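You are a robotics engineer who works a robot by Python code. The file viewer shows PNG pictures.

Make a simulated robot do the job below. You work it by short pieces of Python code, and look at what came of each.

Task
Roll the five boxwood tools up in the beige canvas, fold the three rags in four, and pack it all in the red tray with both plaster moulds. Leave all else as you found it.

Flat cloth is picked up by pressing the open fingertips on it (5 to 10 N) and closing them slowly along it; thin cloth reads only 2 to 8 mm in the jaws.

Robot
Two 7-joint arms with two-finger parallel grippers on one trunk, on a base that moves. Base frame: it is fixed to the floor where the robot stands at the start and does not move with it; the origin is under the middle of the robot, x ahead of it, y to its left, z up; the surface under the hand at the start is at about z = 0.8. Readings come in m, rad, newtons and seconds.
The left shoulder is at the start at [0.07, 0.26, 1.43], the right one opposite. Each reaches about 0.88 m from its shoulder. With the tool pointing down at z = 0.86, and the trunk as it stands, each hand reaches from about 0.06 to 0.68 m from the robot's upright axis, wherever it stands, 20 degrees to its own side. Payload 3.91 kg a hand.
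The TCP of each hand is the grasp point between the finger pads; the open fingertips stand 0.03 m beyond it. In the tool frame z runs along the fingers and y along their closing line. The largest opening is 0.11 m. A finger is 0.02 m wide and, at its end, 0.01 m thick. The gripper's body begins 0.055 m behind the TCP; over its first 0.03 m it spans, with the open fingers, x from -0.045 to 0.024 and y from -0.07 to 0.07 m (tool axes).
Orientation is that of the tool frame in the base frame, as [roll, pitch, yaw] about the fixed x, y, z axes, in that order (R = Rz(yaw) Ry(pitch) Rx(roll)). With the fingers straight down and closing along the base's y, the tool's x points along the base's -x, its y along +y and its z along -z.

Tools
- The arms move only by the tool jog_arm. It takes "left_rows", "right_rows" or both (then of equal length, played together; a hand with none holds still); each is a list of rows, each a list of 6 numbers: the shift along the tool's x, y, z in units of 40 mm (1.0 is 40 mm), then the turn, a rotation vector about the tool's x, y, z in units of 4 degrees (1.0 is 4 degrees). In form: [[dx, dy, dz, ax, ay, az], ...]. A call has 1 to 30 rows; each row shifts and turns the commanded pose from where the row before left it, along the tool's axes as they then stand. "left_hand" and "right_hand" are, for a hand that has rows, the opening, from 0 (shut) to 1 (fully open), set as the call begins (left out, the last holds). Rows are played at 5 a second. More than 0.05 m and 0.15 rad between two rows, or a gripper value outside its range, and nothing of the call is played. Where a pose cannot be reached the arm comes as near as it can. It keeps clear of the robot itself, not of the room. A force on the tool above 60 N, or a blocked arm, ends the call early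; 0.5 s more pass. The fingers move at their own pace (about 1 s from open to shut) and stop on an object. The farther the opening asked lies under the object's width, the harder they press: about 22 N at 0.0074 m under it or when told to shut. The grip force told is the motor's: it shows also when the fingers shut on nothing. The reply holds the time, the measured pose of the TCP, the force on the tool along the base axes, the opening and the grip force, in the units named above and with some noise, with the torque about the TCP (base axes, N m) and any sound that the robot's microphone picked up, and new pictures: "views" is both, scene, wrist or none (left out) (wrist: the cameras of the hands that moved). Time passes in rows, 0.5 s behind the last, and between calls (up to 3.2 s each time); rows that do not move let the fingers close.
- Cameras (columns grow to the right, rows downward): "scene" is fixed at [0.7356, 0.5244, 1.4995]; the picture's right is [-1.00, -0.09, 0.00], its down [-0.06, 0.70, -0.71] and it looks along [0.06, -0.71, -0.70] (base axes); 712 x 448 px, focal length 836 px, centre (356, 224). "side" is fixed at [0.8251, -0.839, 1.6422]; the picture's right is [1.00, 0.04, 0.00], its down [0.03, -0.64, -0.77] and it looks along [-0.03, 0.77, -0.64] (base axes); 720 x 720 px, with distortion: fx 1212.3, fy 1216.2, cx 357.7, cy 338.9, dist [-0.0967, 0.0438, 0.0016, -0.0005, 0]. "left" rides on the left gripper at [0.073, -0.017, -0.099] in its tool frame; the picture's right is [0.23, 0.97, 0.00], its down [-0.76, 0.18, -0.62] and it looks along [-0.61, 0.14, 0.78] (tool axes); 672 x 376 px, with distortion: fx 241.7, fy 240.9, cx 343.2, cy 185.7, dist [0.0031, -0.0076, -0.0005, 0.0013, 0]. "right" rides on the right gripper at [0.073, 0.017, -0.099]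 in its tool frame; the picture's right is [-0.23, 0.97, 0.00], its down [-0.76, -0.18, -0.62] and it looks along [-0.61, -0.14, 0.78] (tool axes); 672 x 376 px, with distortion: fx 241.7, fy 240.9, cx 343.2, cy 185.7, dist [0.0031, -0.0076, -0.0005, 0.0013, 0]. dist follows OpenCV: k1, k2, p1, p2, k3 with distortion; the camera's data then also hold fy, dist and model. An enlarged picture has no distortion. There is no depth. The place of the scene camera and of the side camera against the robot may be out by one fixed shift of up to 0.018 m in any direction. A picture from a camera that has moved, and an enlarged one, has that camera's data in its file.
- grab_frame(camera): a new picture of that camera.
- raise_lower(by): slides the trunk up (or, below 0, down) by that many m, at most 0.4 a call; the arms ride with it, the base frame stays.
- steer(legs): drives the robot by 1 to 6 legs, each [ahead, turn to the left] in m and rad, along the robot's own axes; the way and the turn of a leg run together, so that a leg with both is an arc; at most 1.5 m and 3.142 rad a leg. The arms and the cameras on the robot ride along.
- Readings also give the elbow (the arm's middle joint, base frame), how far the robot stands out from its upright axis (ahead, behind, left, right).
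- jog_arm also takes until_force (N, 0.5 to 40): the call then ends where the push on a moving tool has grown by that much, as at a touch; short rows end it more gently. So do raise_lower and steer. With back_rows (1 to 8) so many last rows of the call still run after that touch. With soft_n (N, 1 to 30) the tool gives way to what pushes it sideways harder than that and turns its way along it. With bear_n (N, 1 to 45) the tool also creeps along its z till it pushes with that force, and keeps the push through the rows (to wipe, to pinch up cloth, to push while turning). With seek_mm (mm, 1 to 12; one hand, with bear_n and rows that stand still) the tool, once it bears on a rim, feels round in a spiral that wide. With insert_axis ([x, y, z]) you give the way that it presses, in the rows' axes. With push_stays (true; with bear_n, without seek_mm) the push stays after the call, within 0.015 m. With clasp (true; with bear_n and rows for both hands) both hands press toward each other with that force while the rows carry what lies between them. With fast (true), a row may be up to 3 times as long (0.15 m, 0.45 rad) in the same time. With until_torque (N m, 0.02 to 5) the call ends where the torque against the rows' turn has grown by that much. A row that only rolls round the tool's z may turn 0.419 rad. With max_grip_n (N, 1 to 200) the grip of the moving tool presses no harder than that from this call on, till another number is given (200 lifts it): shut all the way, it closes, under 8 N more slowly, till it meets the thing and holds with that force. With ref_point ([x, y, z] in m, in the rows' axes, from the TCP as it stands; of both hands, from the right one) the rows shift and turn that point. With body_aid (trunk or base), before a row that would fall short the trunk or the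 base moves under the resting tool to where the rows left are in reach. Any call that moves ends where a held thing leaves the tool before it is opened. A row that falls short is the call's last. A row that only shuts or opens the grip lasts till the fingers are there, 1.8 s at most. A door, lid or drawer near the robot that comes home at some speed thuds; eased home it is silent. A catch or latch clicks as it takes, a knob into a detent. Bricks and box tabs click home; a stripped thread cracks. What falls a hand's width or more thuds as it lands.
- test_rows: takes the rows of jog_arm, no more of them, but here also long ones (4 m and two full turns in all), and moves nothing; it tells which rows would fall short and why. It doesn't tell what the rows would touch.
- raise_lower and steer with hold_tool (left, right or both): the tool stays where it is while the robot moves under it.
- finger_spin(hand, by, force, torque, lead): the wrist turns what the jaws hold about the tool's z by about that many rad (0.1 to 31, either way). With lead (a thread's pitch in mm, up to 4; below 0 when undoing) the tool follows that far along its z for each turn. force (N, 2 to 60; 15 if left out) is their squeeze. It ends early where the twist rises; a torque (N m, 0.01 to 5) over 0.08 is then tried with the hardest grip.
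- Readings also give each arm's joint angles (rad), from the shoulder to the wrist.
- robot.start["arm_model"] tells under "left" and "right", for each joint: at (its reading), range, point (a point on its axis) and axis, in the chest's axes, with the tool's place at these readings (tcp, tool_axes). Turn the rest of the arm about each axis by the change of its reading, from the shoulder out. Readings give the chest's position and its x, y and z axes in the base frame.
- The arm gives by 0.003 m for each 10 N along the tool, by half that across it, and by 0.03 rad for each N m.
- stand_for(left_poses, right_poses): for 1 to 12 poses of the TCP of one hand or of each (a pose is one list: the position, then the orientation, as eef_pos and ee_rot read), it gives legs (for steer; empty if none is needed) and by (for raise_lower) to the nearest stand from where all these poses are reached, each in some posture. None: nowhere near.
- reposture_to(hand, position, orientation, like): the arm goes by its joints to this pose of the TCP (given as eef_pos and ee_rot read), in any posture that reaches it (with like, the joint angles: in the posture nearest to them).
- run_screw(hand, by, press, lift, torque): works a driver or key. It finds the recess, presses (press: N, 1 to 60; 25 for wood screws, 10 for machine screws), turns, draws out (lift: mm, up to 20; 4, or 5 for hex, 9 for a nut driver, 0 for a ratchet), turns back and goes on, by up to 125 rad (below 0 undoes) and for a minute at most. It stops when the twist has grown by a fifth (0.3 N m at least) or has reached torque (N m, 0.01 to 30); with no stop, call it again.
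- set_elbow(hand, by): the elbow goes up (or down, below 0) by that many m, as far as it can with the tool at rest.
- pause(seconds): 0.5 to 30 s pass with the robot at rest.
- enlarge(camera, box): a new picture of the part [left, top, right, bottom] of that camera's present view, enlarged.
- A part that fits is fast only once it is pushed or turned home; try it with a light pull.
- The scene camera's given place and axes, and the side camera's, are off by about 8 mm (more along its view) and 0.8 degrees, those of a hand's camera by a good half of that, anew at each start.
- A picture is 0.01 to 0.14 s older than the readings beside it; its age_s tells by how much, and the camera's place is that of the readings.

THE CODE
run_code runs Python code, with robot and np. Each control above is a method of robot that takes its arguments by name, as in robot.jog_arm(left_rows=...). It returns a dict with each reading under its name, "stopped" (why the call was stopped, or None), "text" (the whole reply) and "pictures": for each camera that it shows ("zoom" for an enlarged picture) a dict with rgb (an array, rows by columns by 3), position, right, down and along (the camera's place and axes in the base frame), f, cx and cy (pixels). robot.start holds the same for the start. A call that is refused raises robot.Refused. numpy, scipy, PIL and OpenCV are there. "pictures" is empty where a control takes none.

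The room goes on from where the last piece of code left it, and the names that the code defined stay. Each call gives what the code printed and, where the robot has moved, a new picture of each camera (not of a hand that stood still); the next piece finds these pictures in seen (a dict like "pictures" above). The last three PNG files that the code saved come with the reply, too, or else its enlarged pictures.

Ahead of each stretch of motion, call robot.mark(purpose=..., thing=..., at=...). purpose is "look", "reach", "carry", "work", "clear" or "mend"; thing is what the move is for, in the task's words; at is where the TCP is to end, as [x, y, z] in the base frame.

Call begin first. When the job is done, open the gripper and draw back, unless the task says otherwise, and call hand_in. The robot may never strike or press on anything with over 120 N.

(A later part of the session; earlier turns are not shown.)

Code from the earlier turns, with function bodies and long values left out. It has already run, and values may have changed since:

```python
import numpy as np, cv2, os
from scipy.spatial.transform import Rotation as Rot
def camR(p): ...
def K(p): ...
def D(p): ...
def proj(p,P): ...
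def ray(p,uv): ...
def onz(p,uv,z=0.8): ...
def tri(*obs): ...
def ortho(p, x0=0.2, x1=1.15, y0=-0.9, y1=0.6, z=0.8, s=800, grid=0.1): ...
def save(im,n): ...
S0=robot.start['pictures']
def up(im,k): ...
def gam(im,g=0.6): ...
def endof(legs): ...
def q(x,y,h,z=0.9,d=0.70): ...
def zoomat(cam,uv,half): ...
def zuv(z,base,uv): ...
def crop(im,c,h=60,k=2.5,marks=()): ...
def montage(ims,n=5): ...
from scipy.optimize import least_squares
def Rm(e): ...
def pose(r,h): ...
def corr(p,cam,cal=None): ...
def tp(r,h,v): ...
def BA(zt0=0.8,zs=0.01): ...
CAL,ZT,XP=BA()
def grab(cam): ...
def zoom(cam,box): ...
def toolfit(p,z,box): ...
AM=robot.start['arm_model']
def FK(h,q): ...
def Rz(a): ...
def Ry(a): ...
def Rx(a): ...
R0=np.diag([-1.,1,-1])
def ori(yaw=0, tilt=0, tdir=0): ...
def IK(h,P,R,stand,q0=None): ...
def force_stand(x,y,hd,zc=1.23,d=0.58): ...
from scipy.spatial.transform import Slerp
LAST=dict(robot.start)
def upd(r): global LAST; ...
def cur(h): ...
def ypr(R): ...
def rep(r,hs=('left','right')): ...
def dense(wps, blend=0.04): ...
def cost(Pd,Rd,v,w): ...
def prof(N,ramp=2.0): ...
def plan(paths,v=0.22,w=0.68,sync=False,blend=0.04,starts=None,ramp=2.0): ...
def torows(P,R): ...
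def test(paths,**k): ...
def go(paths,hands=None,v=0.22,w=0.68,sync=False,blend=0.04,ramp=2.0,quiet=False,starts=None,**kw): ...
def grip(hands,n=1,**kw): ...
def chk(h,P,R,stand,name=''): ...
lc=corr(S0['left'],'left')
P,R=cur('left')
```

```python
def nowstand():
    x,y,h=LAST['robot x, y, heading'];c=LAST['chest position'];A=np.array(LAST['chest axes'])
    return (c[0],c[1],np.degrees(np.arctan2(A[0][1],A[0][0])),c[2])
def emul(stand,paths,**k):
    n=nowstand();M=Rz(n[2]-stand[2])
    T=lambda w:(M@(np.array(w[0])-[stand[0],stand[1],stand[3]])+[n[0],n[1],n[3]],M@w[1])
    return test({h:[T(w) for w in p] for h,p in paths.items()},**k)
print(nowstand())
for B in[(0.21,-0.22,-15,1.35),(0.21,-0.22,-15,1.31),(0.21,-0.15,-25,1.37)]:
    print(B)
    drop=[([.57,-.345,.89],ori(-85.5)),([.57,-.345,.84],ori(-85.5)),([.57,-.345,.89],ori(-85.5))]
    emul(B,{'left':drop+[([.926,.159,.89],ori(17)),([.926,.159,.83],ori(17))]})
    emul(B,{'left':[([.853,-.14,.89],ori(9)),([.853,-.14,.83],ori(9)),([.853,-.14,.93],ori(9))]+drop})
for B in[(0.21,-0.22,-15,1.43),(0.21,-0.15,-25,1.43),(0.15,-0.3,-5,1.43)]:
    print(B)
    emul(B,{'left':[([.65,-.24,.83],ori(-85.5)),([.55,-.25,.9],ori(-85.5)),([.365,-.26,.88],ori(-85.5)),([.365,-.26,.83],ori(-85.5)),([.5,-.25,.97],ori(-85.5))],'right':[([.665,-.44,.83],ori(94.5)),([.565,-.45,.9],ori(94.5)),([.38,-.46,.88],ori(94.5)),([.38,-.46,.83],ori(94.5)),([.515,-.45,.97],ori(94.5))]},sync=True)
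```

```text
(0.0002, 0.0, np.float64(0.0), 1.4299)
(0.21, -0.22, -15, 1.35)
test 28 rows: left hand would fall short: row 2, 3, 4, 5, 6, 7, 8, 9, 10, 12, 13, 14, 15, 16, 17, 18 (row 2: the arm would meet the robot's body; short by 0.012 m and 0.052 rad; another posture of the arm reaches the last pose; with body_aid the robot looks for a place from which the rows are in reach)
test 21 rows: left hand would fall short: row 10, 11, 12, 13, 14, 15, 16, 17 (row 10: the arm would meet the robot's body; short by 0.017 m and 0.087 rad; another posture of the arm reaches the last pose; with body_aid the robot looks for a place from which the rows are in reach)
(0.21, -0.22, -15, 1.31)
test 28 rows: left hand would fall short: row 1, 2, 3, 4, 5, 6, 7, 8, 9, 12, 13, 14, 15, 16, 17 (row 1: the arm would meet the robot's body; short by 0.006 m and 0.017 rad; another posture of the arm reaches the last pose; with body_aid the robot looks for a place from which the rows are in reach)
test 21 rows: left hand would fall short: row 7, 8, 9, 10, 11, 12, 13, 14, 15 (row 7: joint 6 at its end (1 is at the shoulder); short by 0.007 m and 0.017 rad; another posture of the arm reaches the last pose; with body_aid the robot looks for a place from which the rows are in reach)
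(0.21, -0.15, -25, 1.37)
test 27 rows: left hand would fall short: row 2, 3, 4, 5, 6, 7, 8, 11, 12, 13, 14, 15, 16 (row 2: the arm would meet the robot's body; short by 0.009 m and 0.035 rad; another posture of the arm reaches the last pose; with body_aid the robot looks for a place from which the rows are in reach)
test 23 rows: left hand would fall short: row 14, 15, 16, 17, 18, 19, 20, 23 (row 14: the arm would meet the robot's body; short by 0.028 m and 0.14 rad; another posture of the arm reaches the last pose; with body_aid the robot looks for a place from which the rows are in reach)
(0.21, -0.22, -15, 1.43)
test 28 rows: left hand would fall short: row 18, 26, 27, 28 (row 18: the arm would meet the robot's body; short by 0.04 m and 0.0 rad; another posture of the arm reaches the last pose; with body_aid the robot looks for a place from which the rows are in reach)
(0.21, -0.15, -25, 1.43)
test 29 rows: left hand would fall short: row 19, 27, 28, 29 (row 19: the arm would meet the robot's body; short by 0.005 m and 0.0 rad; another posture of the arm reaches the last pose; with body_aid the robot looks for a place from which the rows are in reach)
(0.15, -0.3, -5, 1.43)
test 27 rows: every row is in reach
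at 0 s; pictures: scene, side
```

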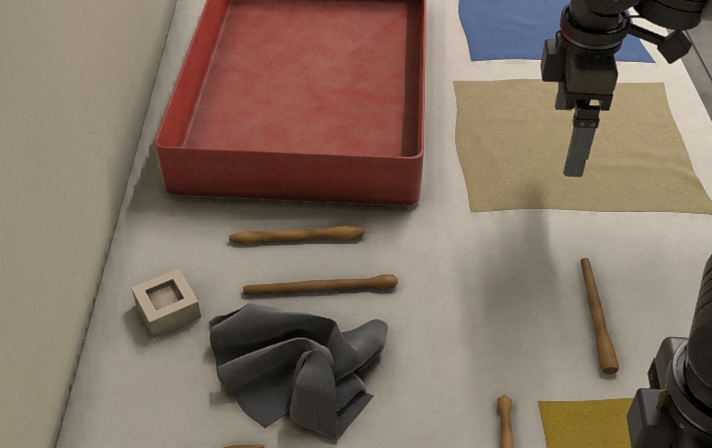

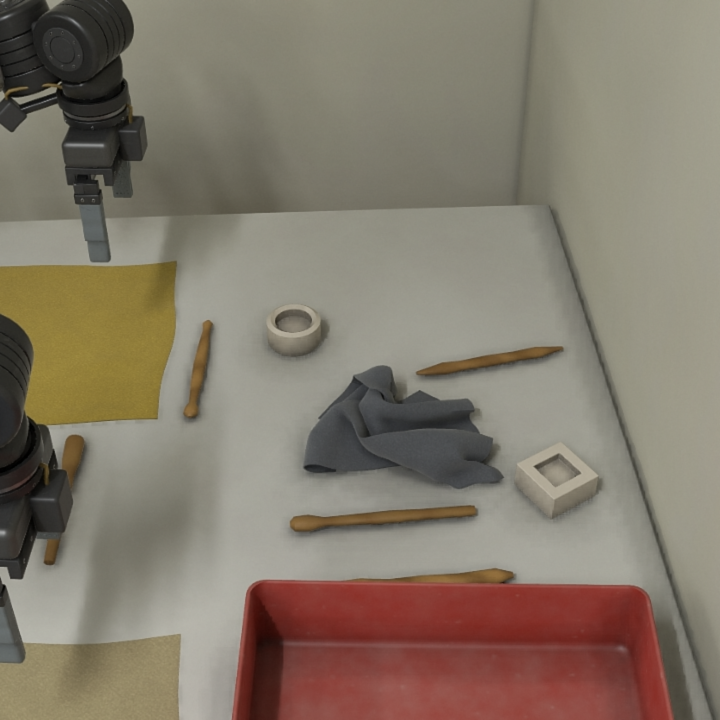

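```python
def tpath(c,yaw,tl,dropx):
    Rp=ori(yaw,tl,yaw);Rd=ori(-85.5,tl,-85.5)
    tip=lambda p,R:np.array(p)-R[:,2]*0.03
    return [(tip([c[0],c[1],.87],Rp),Rp),(tip([c[0],c[1],.805],Rp),Rp),(tip([c[0],c[1],.89],Rp),Rp),(tip([.66,-.13,.90],Rp),ori(-40,tl,-40)),(tip([dropx,-.345,.87],Rd),Rd),(tip([dropx,-.345,.82],Rd),Rd)]
for B in[(0.2,-0.25,-12,1.40),(0.2,-0.25,-12,1.43),(0.18,-0.28,-20,1.40),(0.18,-0.28,-15,1.38)]:
    print(B)
    for c,y,tl in[((.926,.159),17,28),((.853,-.14),9,15),((.816,-.066),9,15)]:
        emul(B,{'left':tpath(c,y,tl,.55)})
    emul(B[:3]+(1.43,),{'left':[([.65,-.24,.83],ori(-85.5)),([.55,-.25,.9],ori(-85.5)),([.365,-.26,.88],ori(-85.5)),([.365,-.26,.83],ori(-85.5)),([.5,-.25,.95],ori(-85.5))],'right':[([.665,-.44,.83],ori(94.5)),([.565,-.45,.9],ori(94.5)),([.38,-.46,.88],ori(94.5)),([.38,-.46,.83],ori(94.5)),([.515,-.45,.95],ori(94.5))]},sync=True)
```

```text
(0.2, -0.25, -12, 1.4)
test 28 rows: every row is in reach
test 21 rows: left hand would fall short: row 12, 19, 20, 21 (row 12: the arm would meet the robot's body; short by 0.019 m and 0.087 rad; another posture of the arm reaches the last pose; with body_aid the robot looks for a place from which the rows are in reach)
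test 21 rows: left hand would fall short: row 12, 19, 20, 21 (row 12: the arm would meet the robot's body; short by 0.026 m and 0.14 rad; another posture of the arm reaches the last pose; with body_aid the robot looks for a place from which the rows are in reach)
test 27 rows: left hand would fall short: row 17, 26, 27 (row 17: the arm would meet the robot's body; short by 0.019 m and 0.0 rad; another posture of the arm reaches the last pose; with body_aid the robot looks for a place from which the rows are in reach)
(0.2, -0.25, -12, 1.43)
test 28 rows: every row is in reach
test 21 rows: left hand would fall short: row 13, 18, 19 (row 13: the arm would meet the robot's body; short by 0.027 m and 0.122 rad; another posture of the arm reaches the last pose; with body_aid the robot looks for a place from which the rows are in reach)
test 21 rows: left hand would fall short: row 12, 19, 20, 21 (row 12: the arm would meet the robot's body; short by 0.007 m and 0.035 rad; another posture of the arm reaches the last pose; with body_aid the robot looks for a place from which the rows are in reach)
test 27 rows: left hand would fall short: row 17, 26, 27 (row 17: the arm would meet the robot's body; short by 0.019 m and 0.0 rad; another posture of the arm reaches the last pose; with body_aid the robot looks for a place from which the rows are in reach)
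(0.18, -0.28, -20, 1.4)
test 30 rows: every row is in reach
test 22 rows: left hand would fall short: row 12, 22 (row 12: the arm would meet the robot's body; short by 0.004 m and 0.017 rad; another posture of the arm reaches the last pose; with body_aid the robot looks for a place from which the rows are in reach)
test 22 rows: left hand would fall short: row 12, 21, 22 (row 12: the arm would meet the robot's body; short by 0.013 m and 0.07 rad; another posture of the arm reaches the last pose; with body_aid the robot looks for a place from which the rows are in reach)
test 28 rows: left hand would fall short: row 18 (row 18: the arm would meet the robot's body; short by 0.032 m and 0.0 rad; another posture of the arm reaches the last pose; with body_aid the robot looks for a place from which the rows are in reach)
(0.18, -0.28, -15, 1.38)
test 29 rows: every row is in reach
test 21 rows: left hand would fall short: row 12, 20, 21 (row 12: the arm would meet the robot's body; short by 0.028 m and 0.122 rad; another posture of the arm reaches the last pose; with body_aid the robot looks for a place from which the rows are in reach)
test 21 rows: left hand would fall short: row 11, 21 (row 11: the arm would meet the robot's body; short by 0.008 m and 0.035 rad; another posture of the arm reaches the last pose; with body_aid the robot looks for a place from which the rows are in reach)
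test 28 rows: left hand would fall short: row 18 (row 18: the arm would meet the robot's body; short by 0.041 m and 0.0 rad; another posture of the arm reaches the last pose; with body_aid the robot looks for a place from which the rows are in reach)
at 0 s; pictures: scene, side
```

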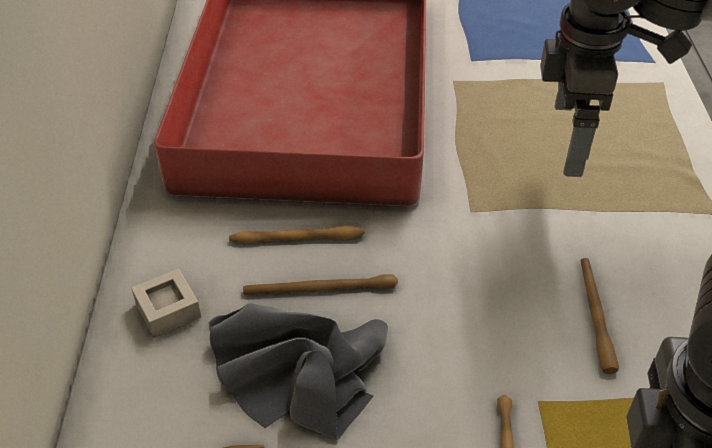

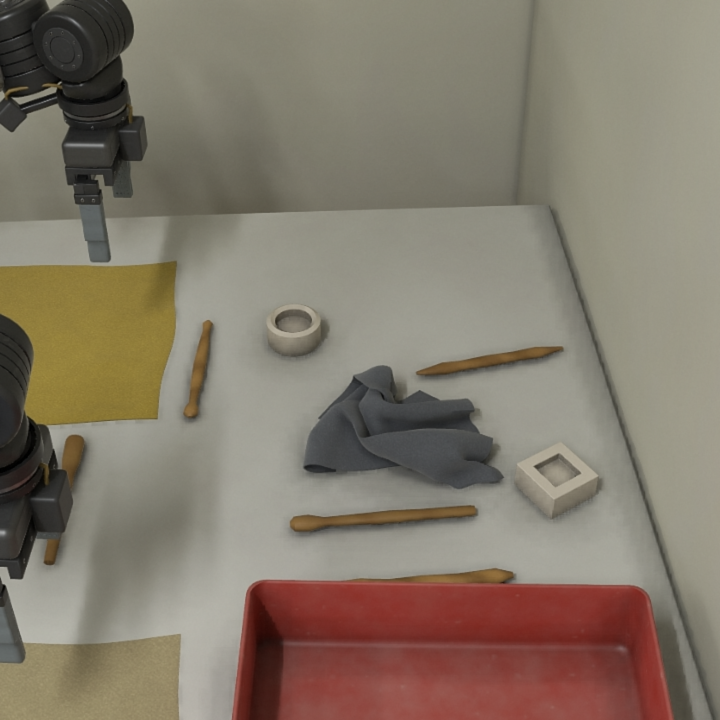

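```python
def tip(p,R): return (np.array(p,float)-R[:,2]*0.03,R)
def low(R): return 0.01*abs(R[2,0])   # how far a fingertip corner lies under the tip's middle
R1=ori(94,12,94);R2=ori(-89,12,-89)
p1=[.5165,-.044];p2=[.6192,.134]
test({'left':[tip(p2+[.87],R2),tip(p2+[.803],R2),tip(p2+[.93],R2)],'right':[tip(p1+[.87],R1),tip(p1+[.803],R1),tip(p1+[.87],R1),tip([.60,-.34,.87],R1),tip([.60,-.34,.81],R1)]})
test({'left':[tip(p2+[.87],R2),tip(p2+[.803],R2)],'right':[tip(p1+[.87],R1),tip(p1+[.803],R1)]})
```

```text
test 24 rows: every row is in reach
test 16 rows: every row is in reach
at 0 s; pictures: scene, side
```

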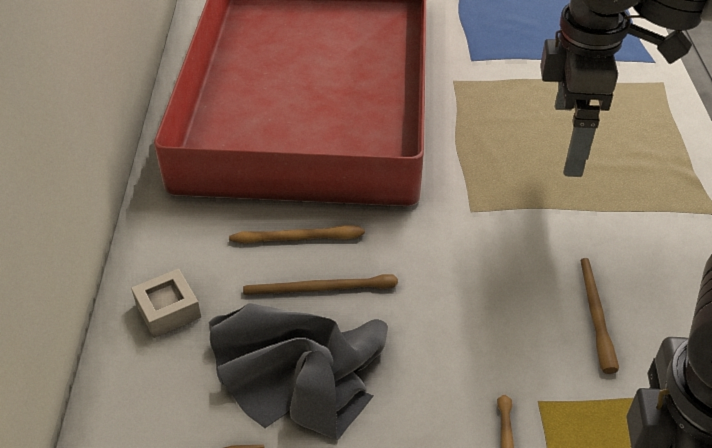

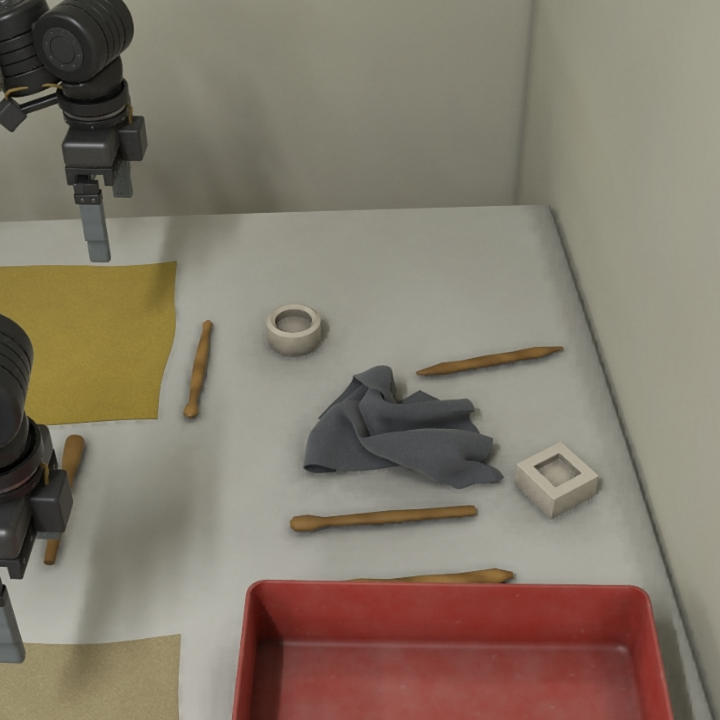

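```python
robot.mark(purpose='reach',thing='boxwood tools',at=[.5165,-.05,.832])
r=go({'left':[tip(p2+[.88],R2),tip(p2+[.822],R2)],'right':[tip(p1+[.88],R1),tip(p1+[.822],R1)]},hands={'left':.034,'right':.036})
```

```text
t 4.2 stopped: None base [-0.0032, 0.0024, 0.003] chest z 1.4297
  left [0.6186 0.1405 0.8513] yaw,tilt -89.0 12.1 F [0.0, 0.0, 0.1] open 0.0344 grip 0.1 elb [0.369, 0.241, 1.196] q [ 0.83 -0.04 -0.14  0.3  -0.57 -1.02 -0.93]
  right [ 0.5165 -0.0505  0.8514] yaw,tilt 94.0 11.9 F [-0.3, 0.0, 0.1] open 0.0359 grip 0.1 elb [0.274, -0.219, 1.112] q [ 0.49 -0.09 -0.26  0.92 -0.93 -1.26 -0.46]
  * left joints allow a turn about the tool's z of: [2.094, -5.236] | right joints allow a turn about the tool's z of: [0.873, -4.189]
at 4 s; pictures: scene, right, left, side
```

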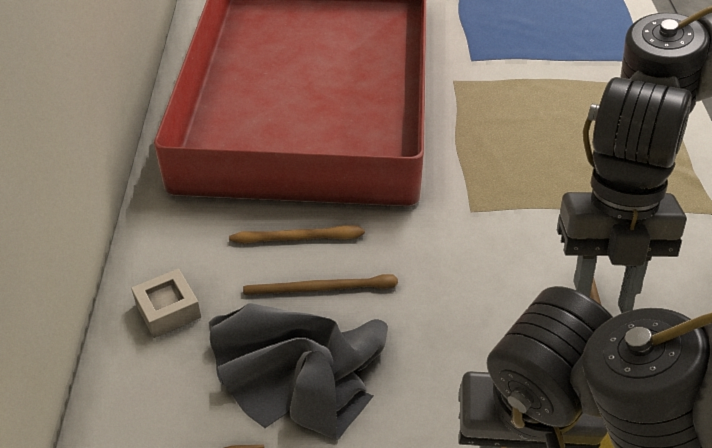

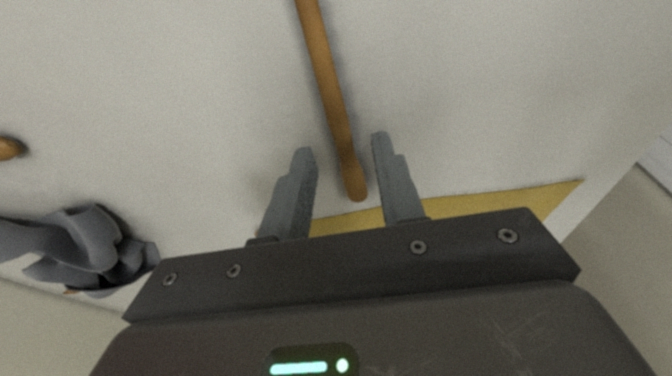

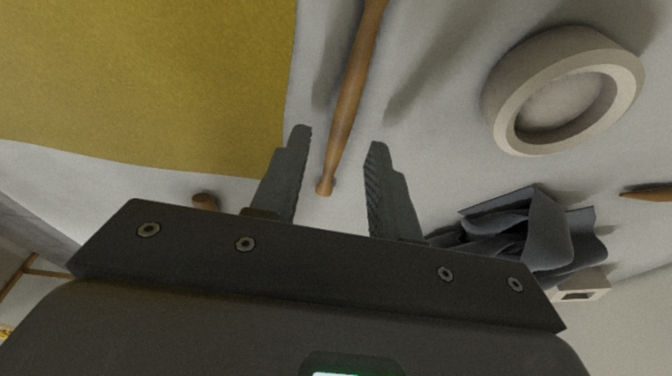

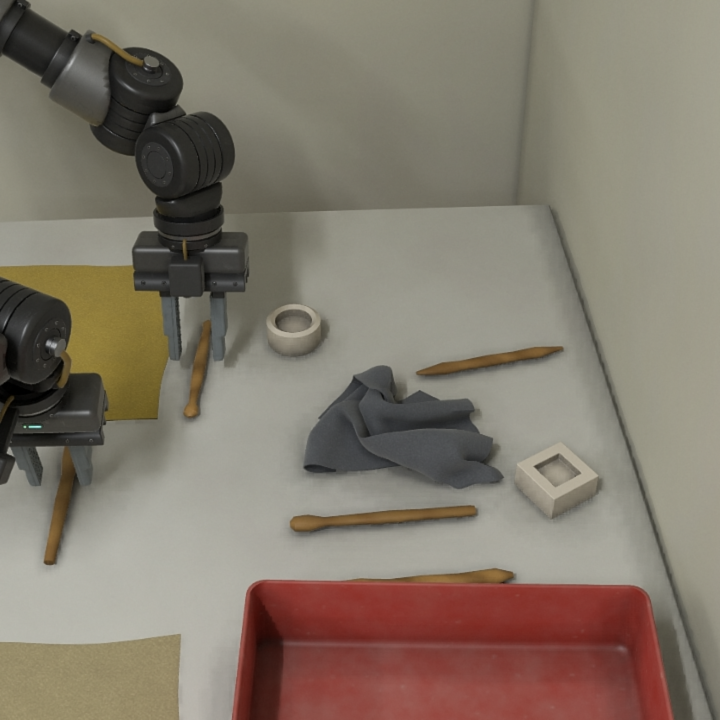

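```python
def sc_(c): return corr(seen[c],c)
print(toolfit(sc_('right'),ZT+.007,(.49,.545,-.14,.03)),toolfit(sc_('left'),ZT+.006,(.6,.64,.05,.22)))
def rowsz(h,d,n=1):
    P,R=cur(h); return [[float(a) for a in R.T@np.array(d)/0.04/n]+[0,0,0]]*n
rl=rowsz('left',[0,0,-.026],6)+rowsz('left',[0,0,.002]); rr=rowsz('right',[0,0,-.026],6)+rowsz('right',[0,0,.002])
print(robot.test_rows(left_rows=rl,right_rows=rr)['text'])
robot.mark(purpose='reach',thing='boxwood tools',at=[.5165,-.05,.832])
r=upd(robot.jog_arm(left_rows=rl,right_rows=rr,until_force=3,back_rows=1));rep(r)
for h in('left','right'):
    P,R=cur(h);print(h,'lowest',(P+R[:,2]*.03)[2]-low(R))
```

```text
{'cen': array([ 0.5163, -0.0398]), 'mid': array([ 0.5167, -0.0469]), 'ang': np.float64(93.1), 'L': np.float64(0.15), 'w': [0.0091, 0.0102, 0.0113, 0.0117, 0.011, 0.0146, 0.0164]} {'cen': array([0.6181, 0.1373]), 'mid': array([0.6182, 0.1332]), 'ang': np.float64(91.1), 'L': np.float64(0.1435), 'w': [0.0085, 0.0048, 0.008, 0.0081, 0.0101, 0.0106, 0.0083]}
left hand would fall short: row 6 (row 6: the arm is stretched; short by 0.004 m and 0.0 rad; the last pose is in reach with the trunk moved by -0.1 m; with body_aid the robot looks for a place from which the rows are in reach)
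t 6.1 stopped: stopped in row 7 (right hand): the force on the tool changed by as much as was asked; the commanded pose now lies on the row's line, as far along as the tool got base [-0.0032, 0.0024, 0.003] chest z 1.4292
  left [0.6193 0.1405 0.8313] yaw,tilt -89.0 12.0 F [0.0, 0.0, 0.5] open 0.0344 grip 0.1 elb [0.366, 0.217, 1.196] q [ 0.82 -0.12  0.13  0.23 -0.06 -1.04 -1.5 ]
  right [ 0.5169 -0.05    0.8315] yaw,tilt 94.0 11.9 F [0.1, 0.2, 0.5] open 0.0359 grip 0.1 elb [0.278, -0.221, 1.114] q [ 0.51 -0.08 -0.32  0.85 -0.84 -1.17 -0.51]
  * left hand out of reach, approached as far as the arm can: row 6 (row 6: the arm is stretched; short by 0.004 m and 0.0 rad) | left joints allow a turn about the tool's z of: [1.571, -4.712] | right joints allow a turn about the tool's z of: [1.047, -4.189] | stopped in row 7 (right hand): the force on the tool changed by as much as was asked; the commanded pose now lies on the row's line, as far along as the tool got
left lowest 0.7998744759941007
right lowest 0.8000815918657672
at 6 s; pictures: scene, right, left, side
```

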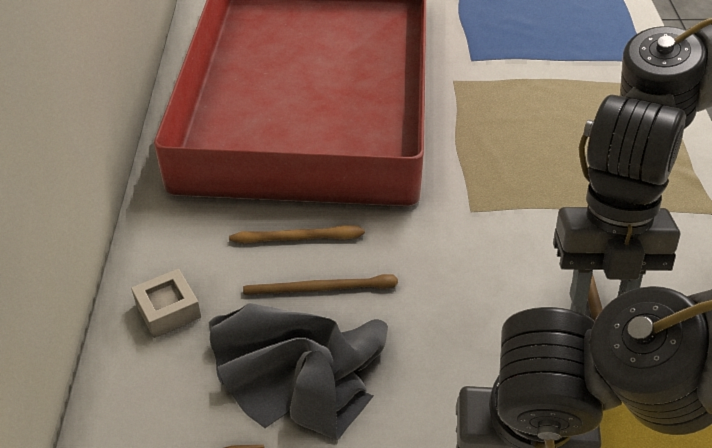

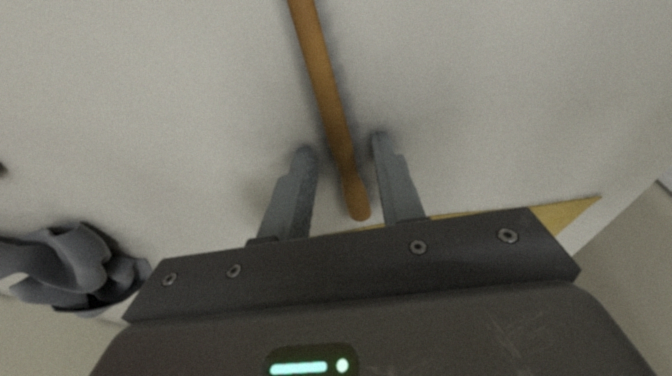

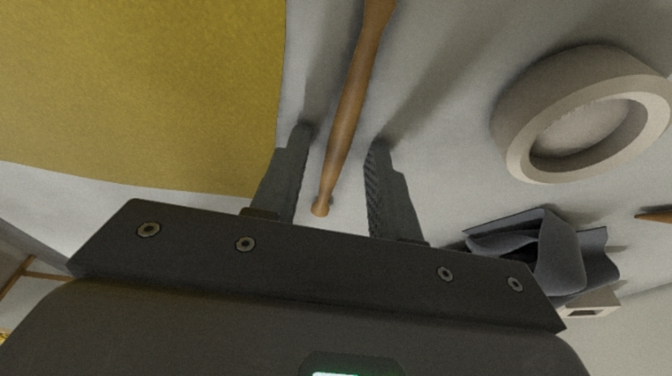

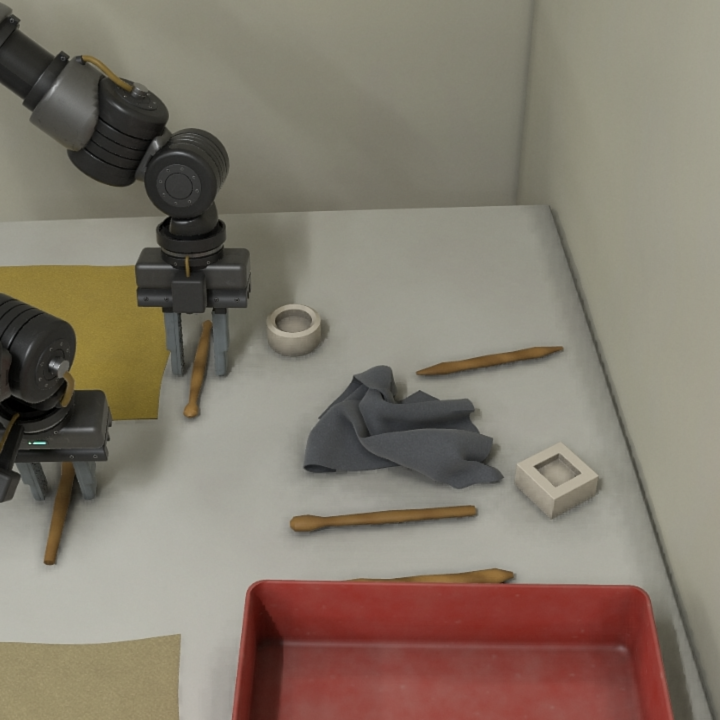

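```python
ZT=0.7995
r=grip({'left':0,'right':0})
U=np.array([.9968,.0795,0]);V=np.array([-.0795,.9968,0]);ZZ=np.array([0,0,1.])
def slot(s,z,dv=0): return np.array([.666,-.3366,z])-s*U+dv*V
R1d=ori(94.5,12,94.5)
paths={'left':[tip(p2+[.86],R2),tip([.56,.17,.94],R2)],'right':[tip(p1+[.87],R1),tip(slot(.07,.87,.009),R1d),tip(slot(.07,.8065,.009),R1d)]}
t=test(paths)
if 'every row' in t and min(r['left_opening'],r['right_opening'])>.006:
    robot.mark(purpose='carry',thing='boxwood tools',at=[float(a) for a in paths['right'][-1][0]])
    r=go(paths)
```

```text
t 6.8 stopped: None base [-0.0032, 0.0024, 0.003] chest z 1.4293
  left [0.6193 0.1404 0.8313] yaw,tilt -89.0 12.0 F [0.0, 0.0, 0.4] open 0.0118 grip 21.9 elb [0.367, 0.218, 1.197] q [ 0.82 -0.12  0.13  0.22 -0.06 -1.03 -1.5 ]
  right [ 0.5168 -0.0501  0.8316] yaw,tilt 94.0 11.9 F [-0.6, -0.2, 0.9] open 0.0122 grip 21.8 elb [0.278, -0.221, 1.114] q [ 0.51 -0.08 -0.32  0.85 -0.84 -1.18 -0.51]
  * left joints allow a turn about the tool's z of: [1.571, -4.712] | right joints allow a turn about the tool's z of: [1.047, -4.189]
test 11 rows: every row is in reach
t 10.3 stopped: None base [-0.0032, 0.0024, 0.003] chest z 1.4297
  left [0.56   0.1751 0.9692] yaw,tilt -89.0 12.0 F [-0.2, -0.1, 0.0] open 0.0118 grip 22.4 elb [0.254, 0.189, 1.106] q [ 0.44 -0.21  0.2   1.42 -0.23 -1.84 -1.43]
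  right [ 0.596  -0.3386  0.8353] yaw,tilt 94.5 12.1 F [-0.1, -0.3, 0.1] open 0.0122 grip 22.0 elb [0.352, -0.348, 1.192] q [ 0.79  0.22  0.13  0.27 -0.58 -1.08 -1.38]
  * left joints allow a turn about the tool's z of: [0.0, -1.047] | right joints allow a turn about the tool's z of: [5.585, -1.571]
at 10 s; pictures: scene, right, left, side
```

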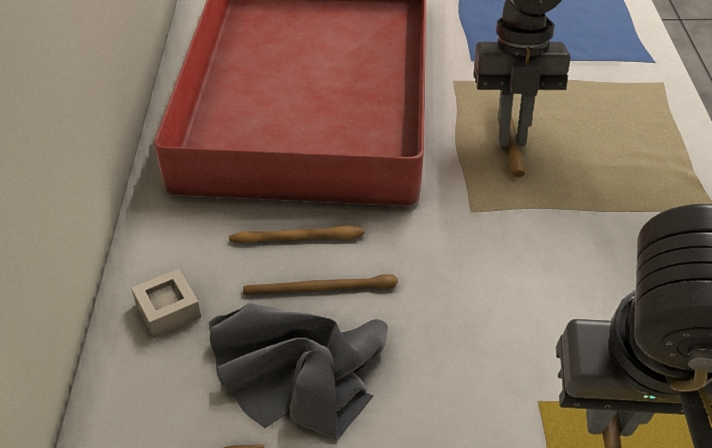

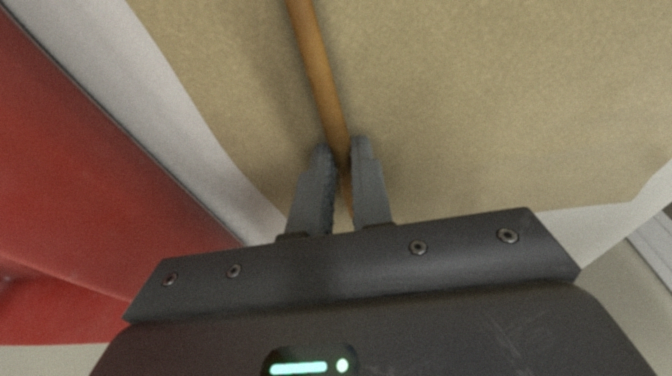

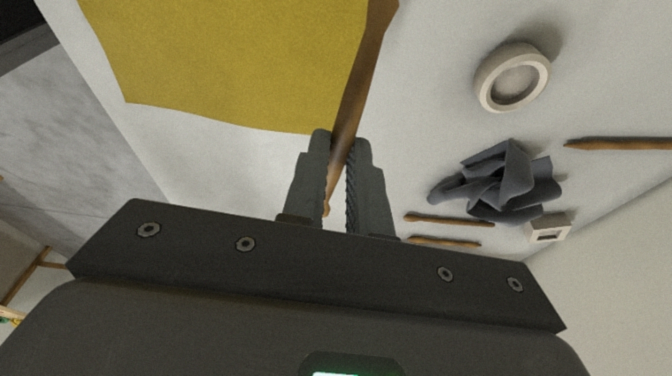

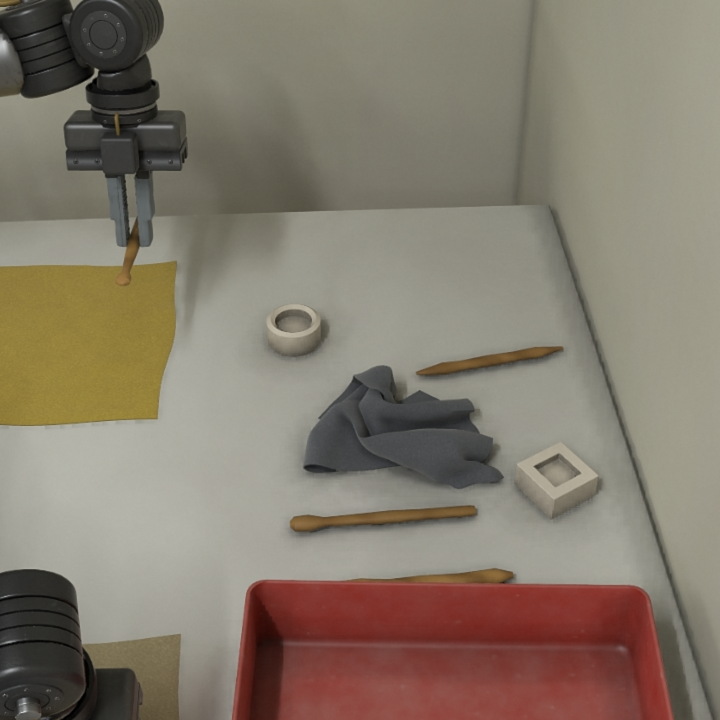

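```python
yl=sc_('left');print('yellow NR',onz(yl,(126,101),ZT),'FR',onz(yl,(337,134),ZT))
robot.mark(purpose='clear',thing='boxwood tools',at=[.44,-.36,.97])
grip({'right':.024})
P,R=cur('right')
r=go({'right':[(P+[0,0,.06],R),([.44,-.36,.97],ori(94.5))]})
legs=[[0.05,-0.98],[0.245,0],[0.05,0.70]];print(endof(legs))
robot.mark(purpose='carry',thing='boxwood tools',at=[.78,-.26,.97])
r=upd(robot.steer(legs=legs));rep(r)
```

```text
yellow NR [0.31453903 0.04329197 0.7995    ] FR [0.57195743 0.06762558 0.7995    ]
t 11.5 stopped: None base [-0.0032, 0.0024, 0.003] chest z 1.4297
  right [ 0.5955 -0.3397  0.8359] yaw,tilt 94.5 12.1 F [-0.4, -0.2, 0.1] open 0.0241 grip 0.1 elb [0.351, -0.349, 1.191] q [ 0.78  0.23  0.13  0.28 -0.59 -1.08 -1.37]
  * right joints allow a turn about the tool's z of: [5.585, -1.571]
t 13.7 stopped: None base [-0.0032, 0.0024, 0.003] chest z 1.4296
  right [ 0.4401 -0.36    0.9695] yaw,tilt 94.4 0.1 F [-0.3, -0.4, -0.2] open 0.0241 grip 0.1 elb [0.175, -0.24, 1.065] q [ 0.21 -0.09  0.5   1.83 -0.44 -2.01 -1.73]
  * right joints allow a turn about the tool's z of: [1.047, -1.222]
[ 0.218 -0.255 -0.28 ]
t 21.0 stopped: None base [0.2206, -0.2576, -0.274] chest z 1.4292
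  left [ 0.8061 -0.2379  0.9701] yaw,tilt -104.7 11.9 F [-0.1, -0.3, -0.1] open 0.0118 grip 21.7 elb [0.52, -0.127, 1.102] q [ 0.43 -0.15  0.01  1.42  0.25 -1.85 -1.74]
  right [ 0.5455 -0.7204  0.9697] yaw,tilt 78.7 0.1 F [-0.1, 0.2, 0.1] open 0.0241 grip 0.0 elb [0.324, -0.532, 1.065] q [ 0.21 -0.09  0.51  1.83 -0.44 -2.01 -1.73]
at 21 s; pictures: scene, right, left, side
```

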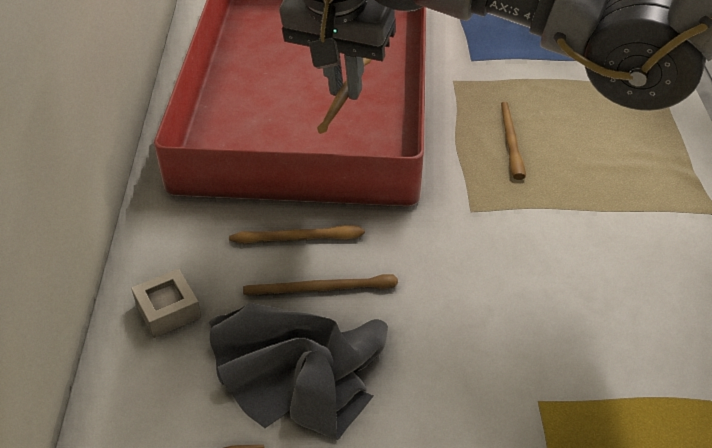

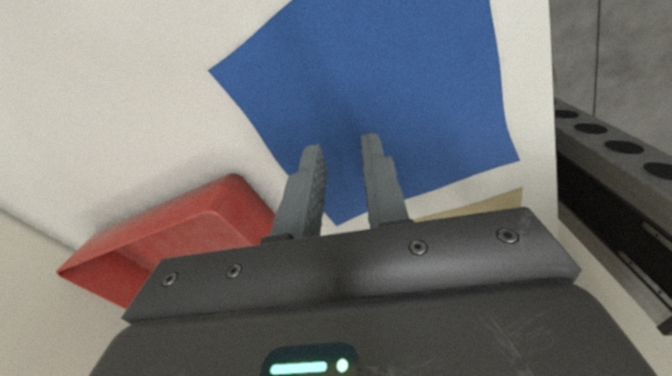

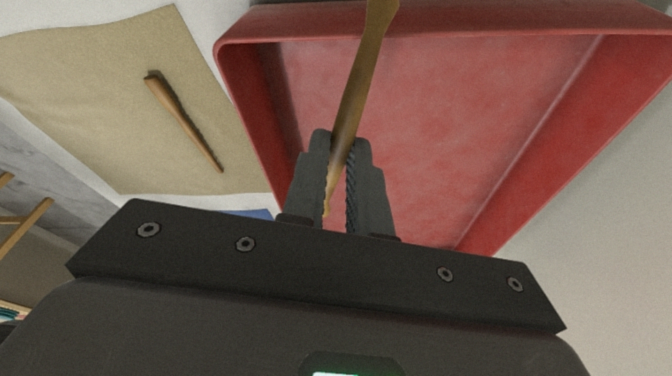

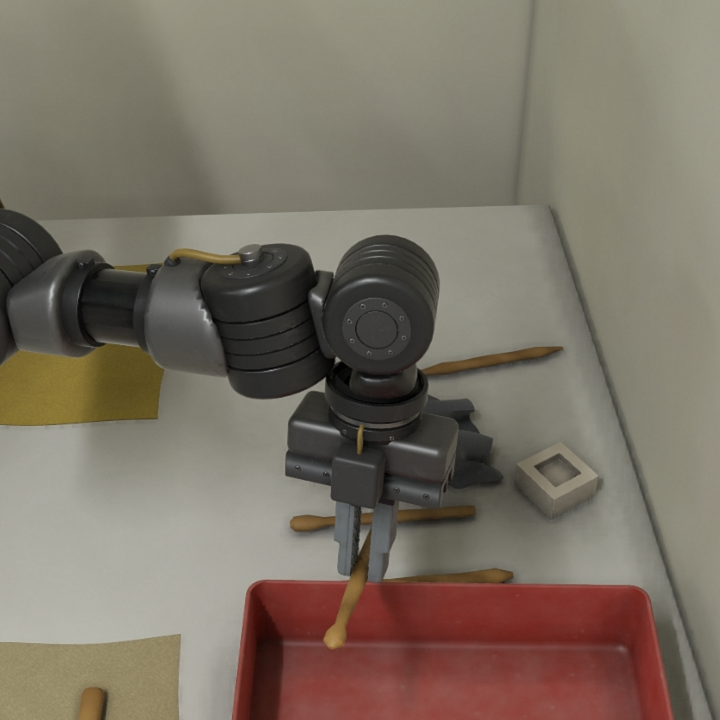

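```python
def drawtips(p,im,r=None,hs=('left','right'),k=1):
    r=r or LAST
    for h in hs:
        o=r[h+'_opening']/2
        for s in(1,-1):
            q=proj(p,[tp(r,h,v) for v in[(.01,s*o,.03),(-.01,s*o,.03),(-.01,s*(o+.01),.03),(.01,s*(o+.01),.03)]])*k
            if np.abs(q).max()<5000: cv2.polylines(im,[q.round().astype(np.int32)],True,(0,255,0),1)
    return im
def zoomP(cam,P,half):
    base=grab(cam);uv=proj(base,P)[0];return corr(zoomat(cam,uv,half),cam)
P,R=cur('left');a=zoomP('side',P,70);b=zoomP('scene',P,50)
save(montage([drawtips(a,a['rgb'].copy()),drawtips(b,b['rgb'].copy())],2),'a')
print(toolfit(sc_('scene'),ZT+.009,(.55,.64,-.45,-.23)))
rc=sc_('right');print('blue',[onz(rc,u,ZT).round(3) for u in[(208,70),(519,160),(335,226)]],'tray rim',[onz(rc,u,.8805).round(3) for u in[(57,272),(213,209)]])
R2d=ori(-85.5,12,-85.5)
paths={'left':[tip([.68,-.29,.94],ori(-92,12,-92)),tip(slot(.104,.88,-.002),R2d),tip(slot(.104,.8055,-.002),R2d)]}
test(paths)
```

```text
{'cen': array([ 0.5972, -0.3315]), 'mid': array([ 0.5975, -0.3353]), 'ang': np.float64(94.4), 'L': np.float64(0.1661), 'w': [0.0101, 0.0122, 0.0135, 0.0147, 0.0156, 0.0152, 0.0186, 0.0132]}
blue [array([ 0.669, -0.794,  0.8  ]), array([ 0.375, -0.544,  0.8  ]), array([ 0.65 , -0.524,  0.8  ])] tray rim [array([ 1.025, -0.675,  0.88 ]), array([ 0.719, -0.682,  0.88 ])]
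test 10 rows: left hand would fall short: row 9 (row 9: the arm would meet the robot's body; short by 0.009 m and 0.0 rad; another posture of the arm reaches the last pose; with body_aid the robot looks for a place from which the rows are in reach)
at 21 s; pictures: scene, side, a.png
```

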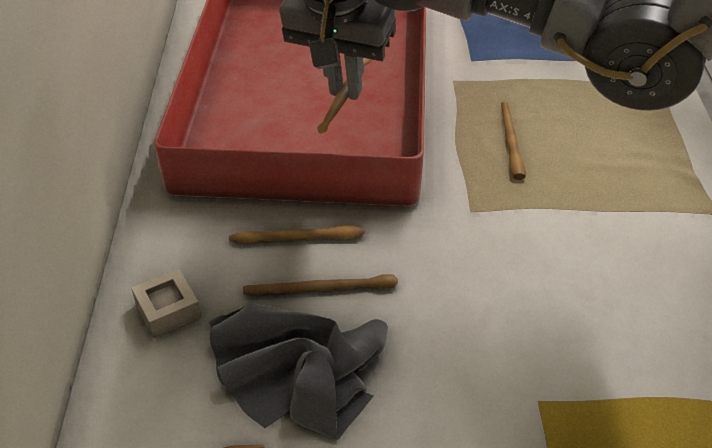

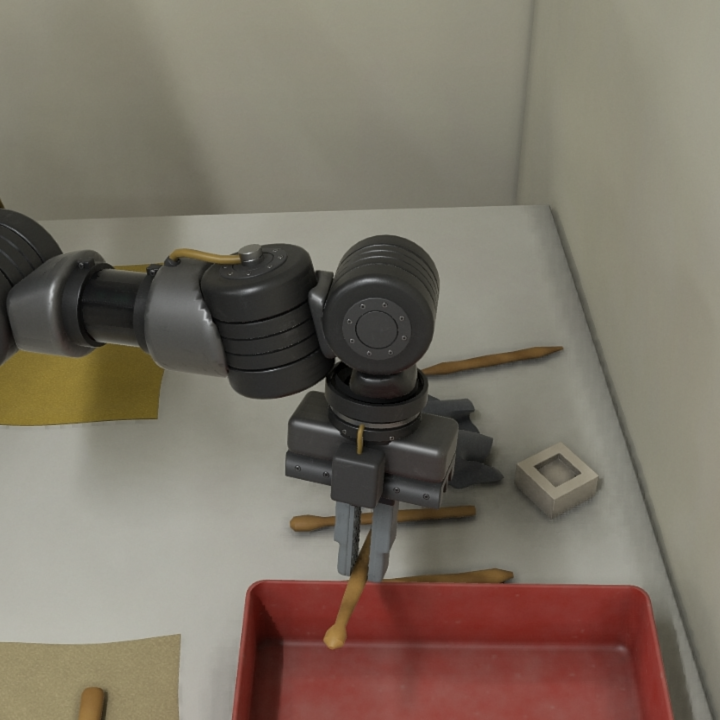

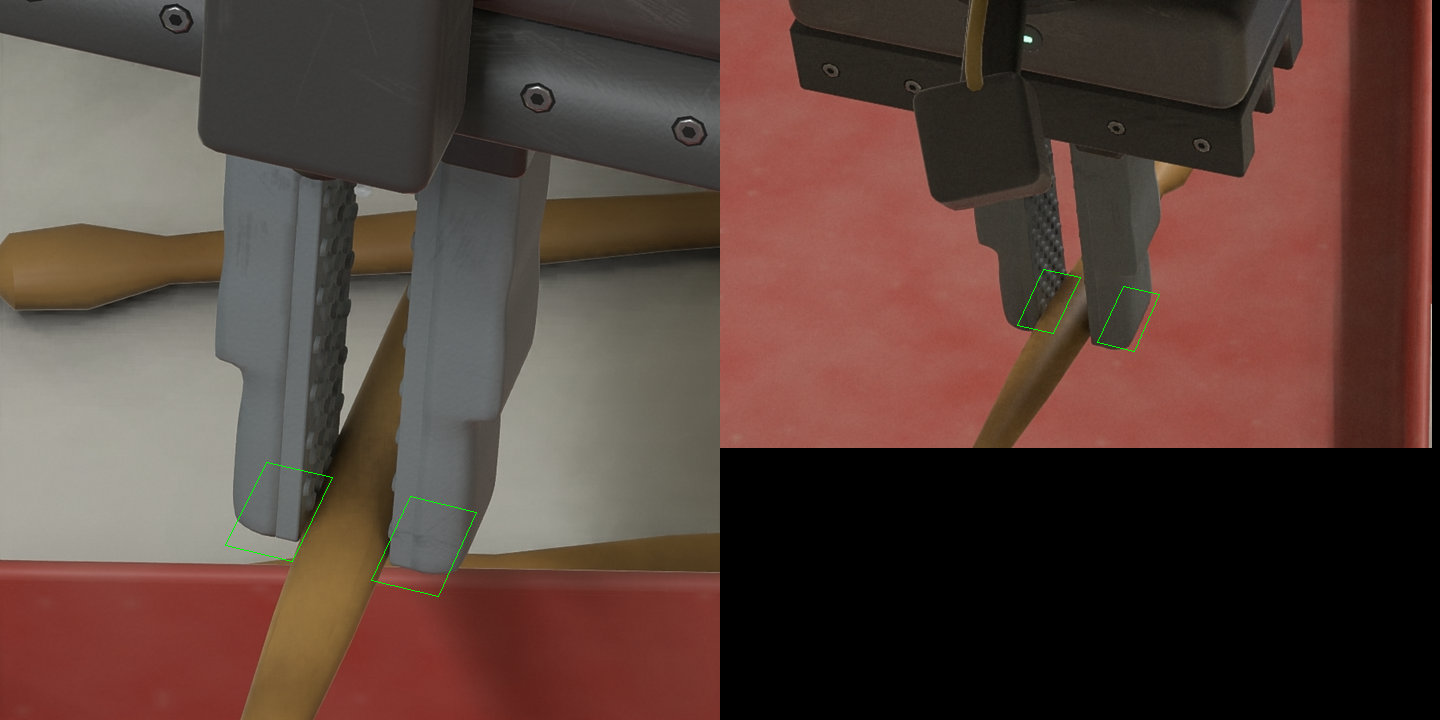

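```python
robot.mark(purpose='carry',thing='boxwood tools',at=[float(a) for a in paths['left'][-1][0]])
r=upd(robot.set_elbow(hand='left',by=0.07));rep(r,['left'])
t=test(paths)
if 'every row' in t: r=go(paths)
```

```text
t 22.5 stopped: None base [0.2206, -0.2576, -0.274] chest z 1.4295
  left [ 0.8075 -0.2372  0.9696] yaw,tilt -104.7 11.9 F [-0.1, -0.4, 0.2] open 0.0118 grip 22.0 elb [0.572, -0.108, 1.128] q [ 0.57 -0.03 -0.41  1.2   1.35 -1.96 -2.5 ]
  * left hand out of reach, approached as far as the arm can: row 1
test 10 rows: left hand would fall short: row 9 (row 9: the arm would meet the robot's body; short by 0.008 m and 0.0 rad; another posture of the arm reaches the last pose; with body_aid the robot looks for a place from which the rows are in reach)
at 22 s; pictures: scene, side
```

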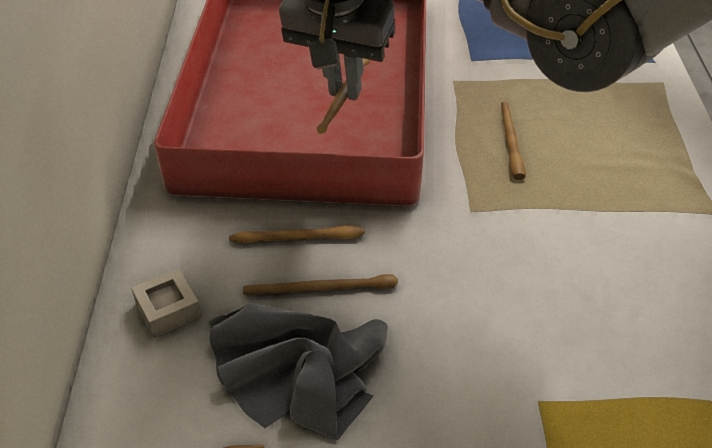

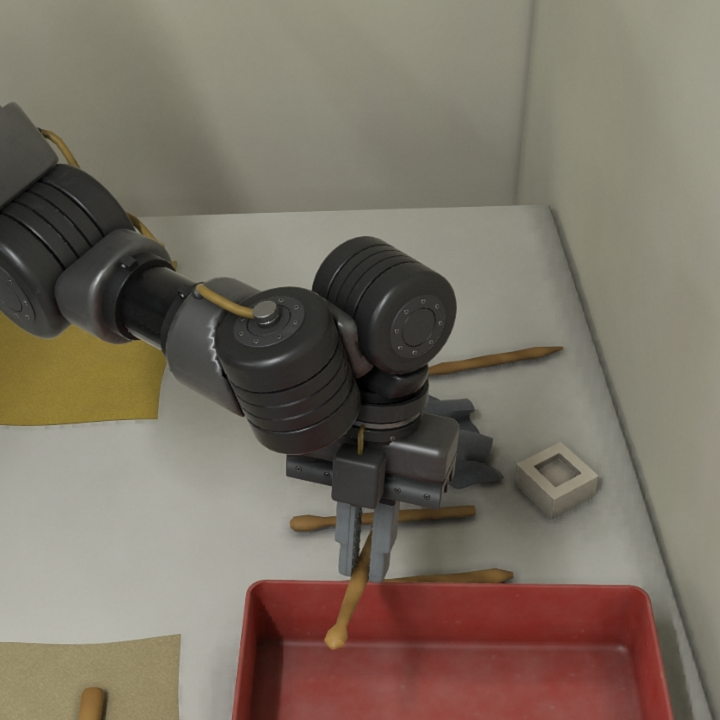

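```python
for lean in(0,4,8):
  for v in(.22,.12):
    Rd=Rz(4.5)@Ry(lean)@Rz(-4.5)@R2d
    paths={'left':[tip([.68,-.29,.93],ori(-92,12,-92)),tip(slot(.104,.86,-.002),Rd),tip(slot(.104,.8055,-.002),Rd)]}
    print(lean,v,end=' ');test(paths,v=v)
```

```text
0 0.22 test 10 rows: left hand would fall short: row 9 (row 9: the arm would meet the robot's body; short by 0.018 m and 0.0 rad; another posture of the arm reaches the last pose; with body_aid the robot looks for a place from which the rows are in reach)
0 0.12 test 16 rows: left hand would fall short: row 14 (row 14: the arm would meet the robot's body; short by 0.006 m and 0.0 rad; another posture of the arm reaches the last pose; with body_aid the robot looks for a place from which the rows are in reach)
4 0.22 test 10 rows: left hand would fall short: row 8, 9, 10 (row 8: the arm would meet the robot's body; short by 0.019 m and 0.017 rad; another posture of the arm reaches the last pose; with body_aid the robot looks for a place from which the rows are in reach)
4 0.12 test 16 rows: left hand would fall short: row 13, 14, 15, 16 (row 13: the arm would meet the robot's body; short by 0.014 m and 0.017 rad; another posture of the arm reaches the last pose; with body_aid the robot looks for a place from which the rows are in reach)
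8 0.22 test 10 rows: left hand would fall short: row 8, 9, 10 (row 8: the arm would meet the robot's body; short by 0.024 m and 0.035 rad; another posture of the arm reaches the last pose; with body_aid the robot looks for a place from which the rows are in reach)
8 0.12 test 16 rows: left hand would fall short: row 13, 14, 15, 16 (row 13: the arm would meet the robot's body; short by 0.02 m and 0.017 rad; another posture of the arm reaches the last pose; with body_aid the robot looks for a place from which the rows are in reach)
at 22 s; pictures: scene, side
```

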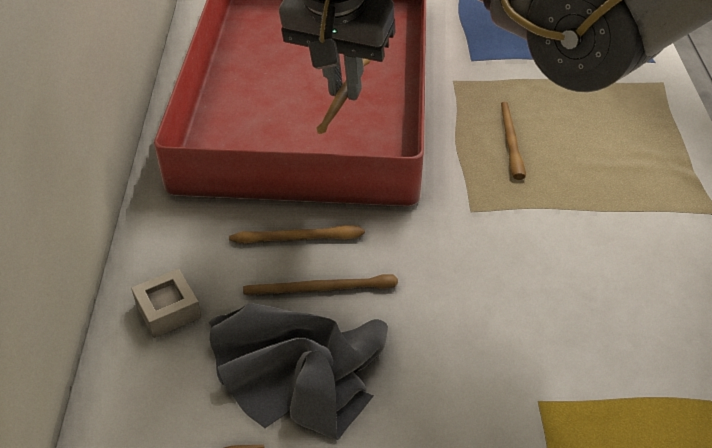

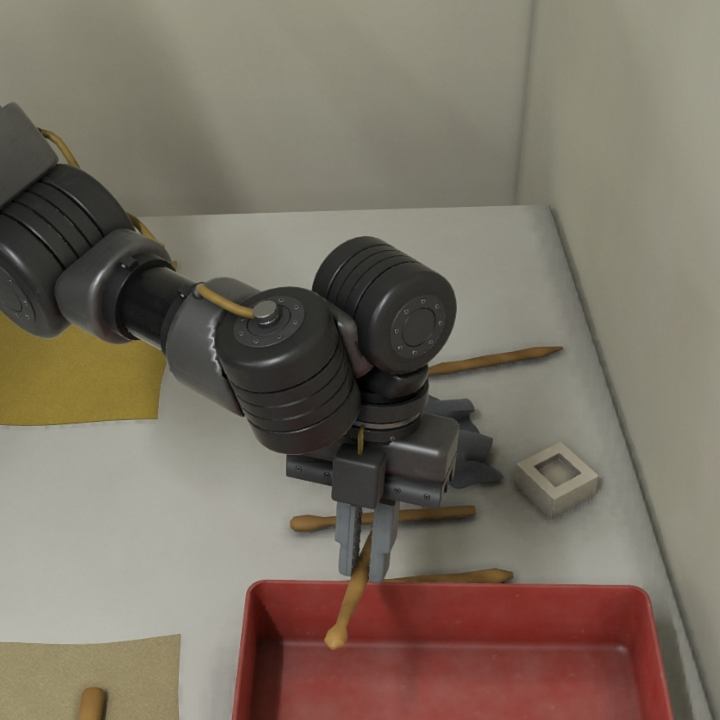

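```python
for lean in(-3,-6,-10):
    Rd=Rz(4.5)@Ry(lean)@Rz(-4.5)@R2d
    paths={'left':[tip([.68,-.29,.93],ori(-92,12,-92)),tip(slot(.104,.86,-.002),Rd),tip(slot(.104,.8055,-.002),Rd)]}
    print(lean,end=' ');test(paths)
    chk('left',*paths['left'][-1],nowstand())
for tl in(0,12,20,30):
    Rd=ori(-85.5,tl,-85.5)
    paths={'left':[tip([.68,-.29,.93],ori(-92,12,-92)),tip(slot(.138,.87,-.002),Rd),tip(slot(.138,.8055,-.002),Rd)]}
    print('tilt',tl,end=' ');test(paths)
    chk('left',*paths['left'][-1],nowstand())
```

```text
-3 test 10 rows: every row is in reach
 left err 0.00 q [-0.05 -0.05 -0.61  1.58 -0.03 -1.37 -0.6 ] elbow [ 0.35 -0.06  1.05]
-6 test 10 rows: every row is in reach
 left err 0.00 q [-0.03  0.   -0.71  1.59  0.03 -1.34 -0.54] elbow [ 0.36 -0.05  1.05]
-10 test 10 rows: every row is in reach
 left err 0.00 q [ 0.02  0.07 -0.87  1.6   0.13 -1.3  -0.48] elbow [ 0.38 -0.03  1.05]
tilt 0 test 11 rows: every row is in reach
 left err 0.00 q [ 0.05 -0.05 -0.78  1.5  -0.17 -1.58 -0.27] elbow [ 0.39 -0.07  1.05]
tilt 12 test 11 rows: every row is in reach
 left err 0.00 q [-0.1  -0.07 -0.61  1.61 -0.05 -1.39 -0.57] elbow [ 0.33 -0.06  1.05]
tilt 20 test 11 rows: left hand would fall short: row 8, 9, 10, 11 (row 8: the arm would meet the robot's body; short by 0.009 m and 0.017 rad; another posture of the arm reaches the last pose; with body_aid the robot looks for a place from which the rows are in reach)
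 left err 0.00 q [-0.24 -0.19 -0.37  1.65 -0.06 -1.28 -0.87] elbow [ 0.28 -0.09  1.06]
tilt 30 test 11 rows: left hand would fall short: row 7, 8, 9, 10, 11 (row 7: the arm would meet the robot's body; short by 0.009 m and 0.017 rad; another posture of the arm reaches the last pose; with body_aid the robot looks for a place from which the rows are in reach)
 left err 0.00 q [-0.3  -0.35  0.    1.65 -0.46 -1.17 -0.91] elbow [ 0.25 -0.13  1.08]
at 22 s; pictures: scene, side
```

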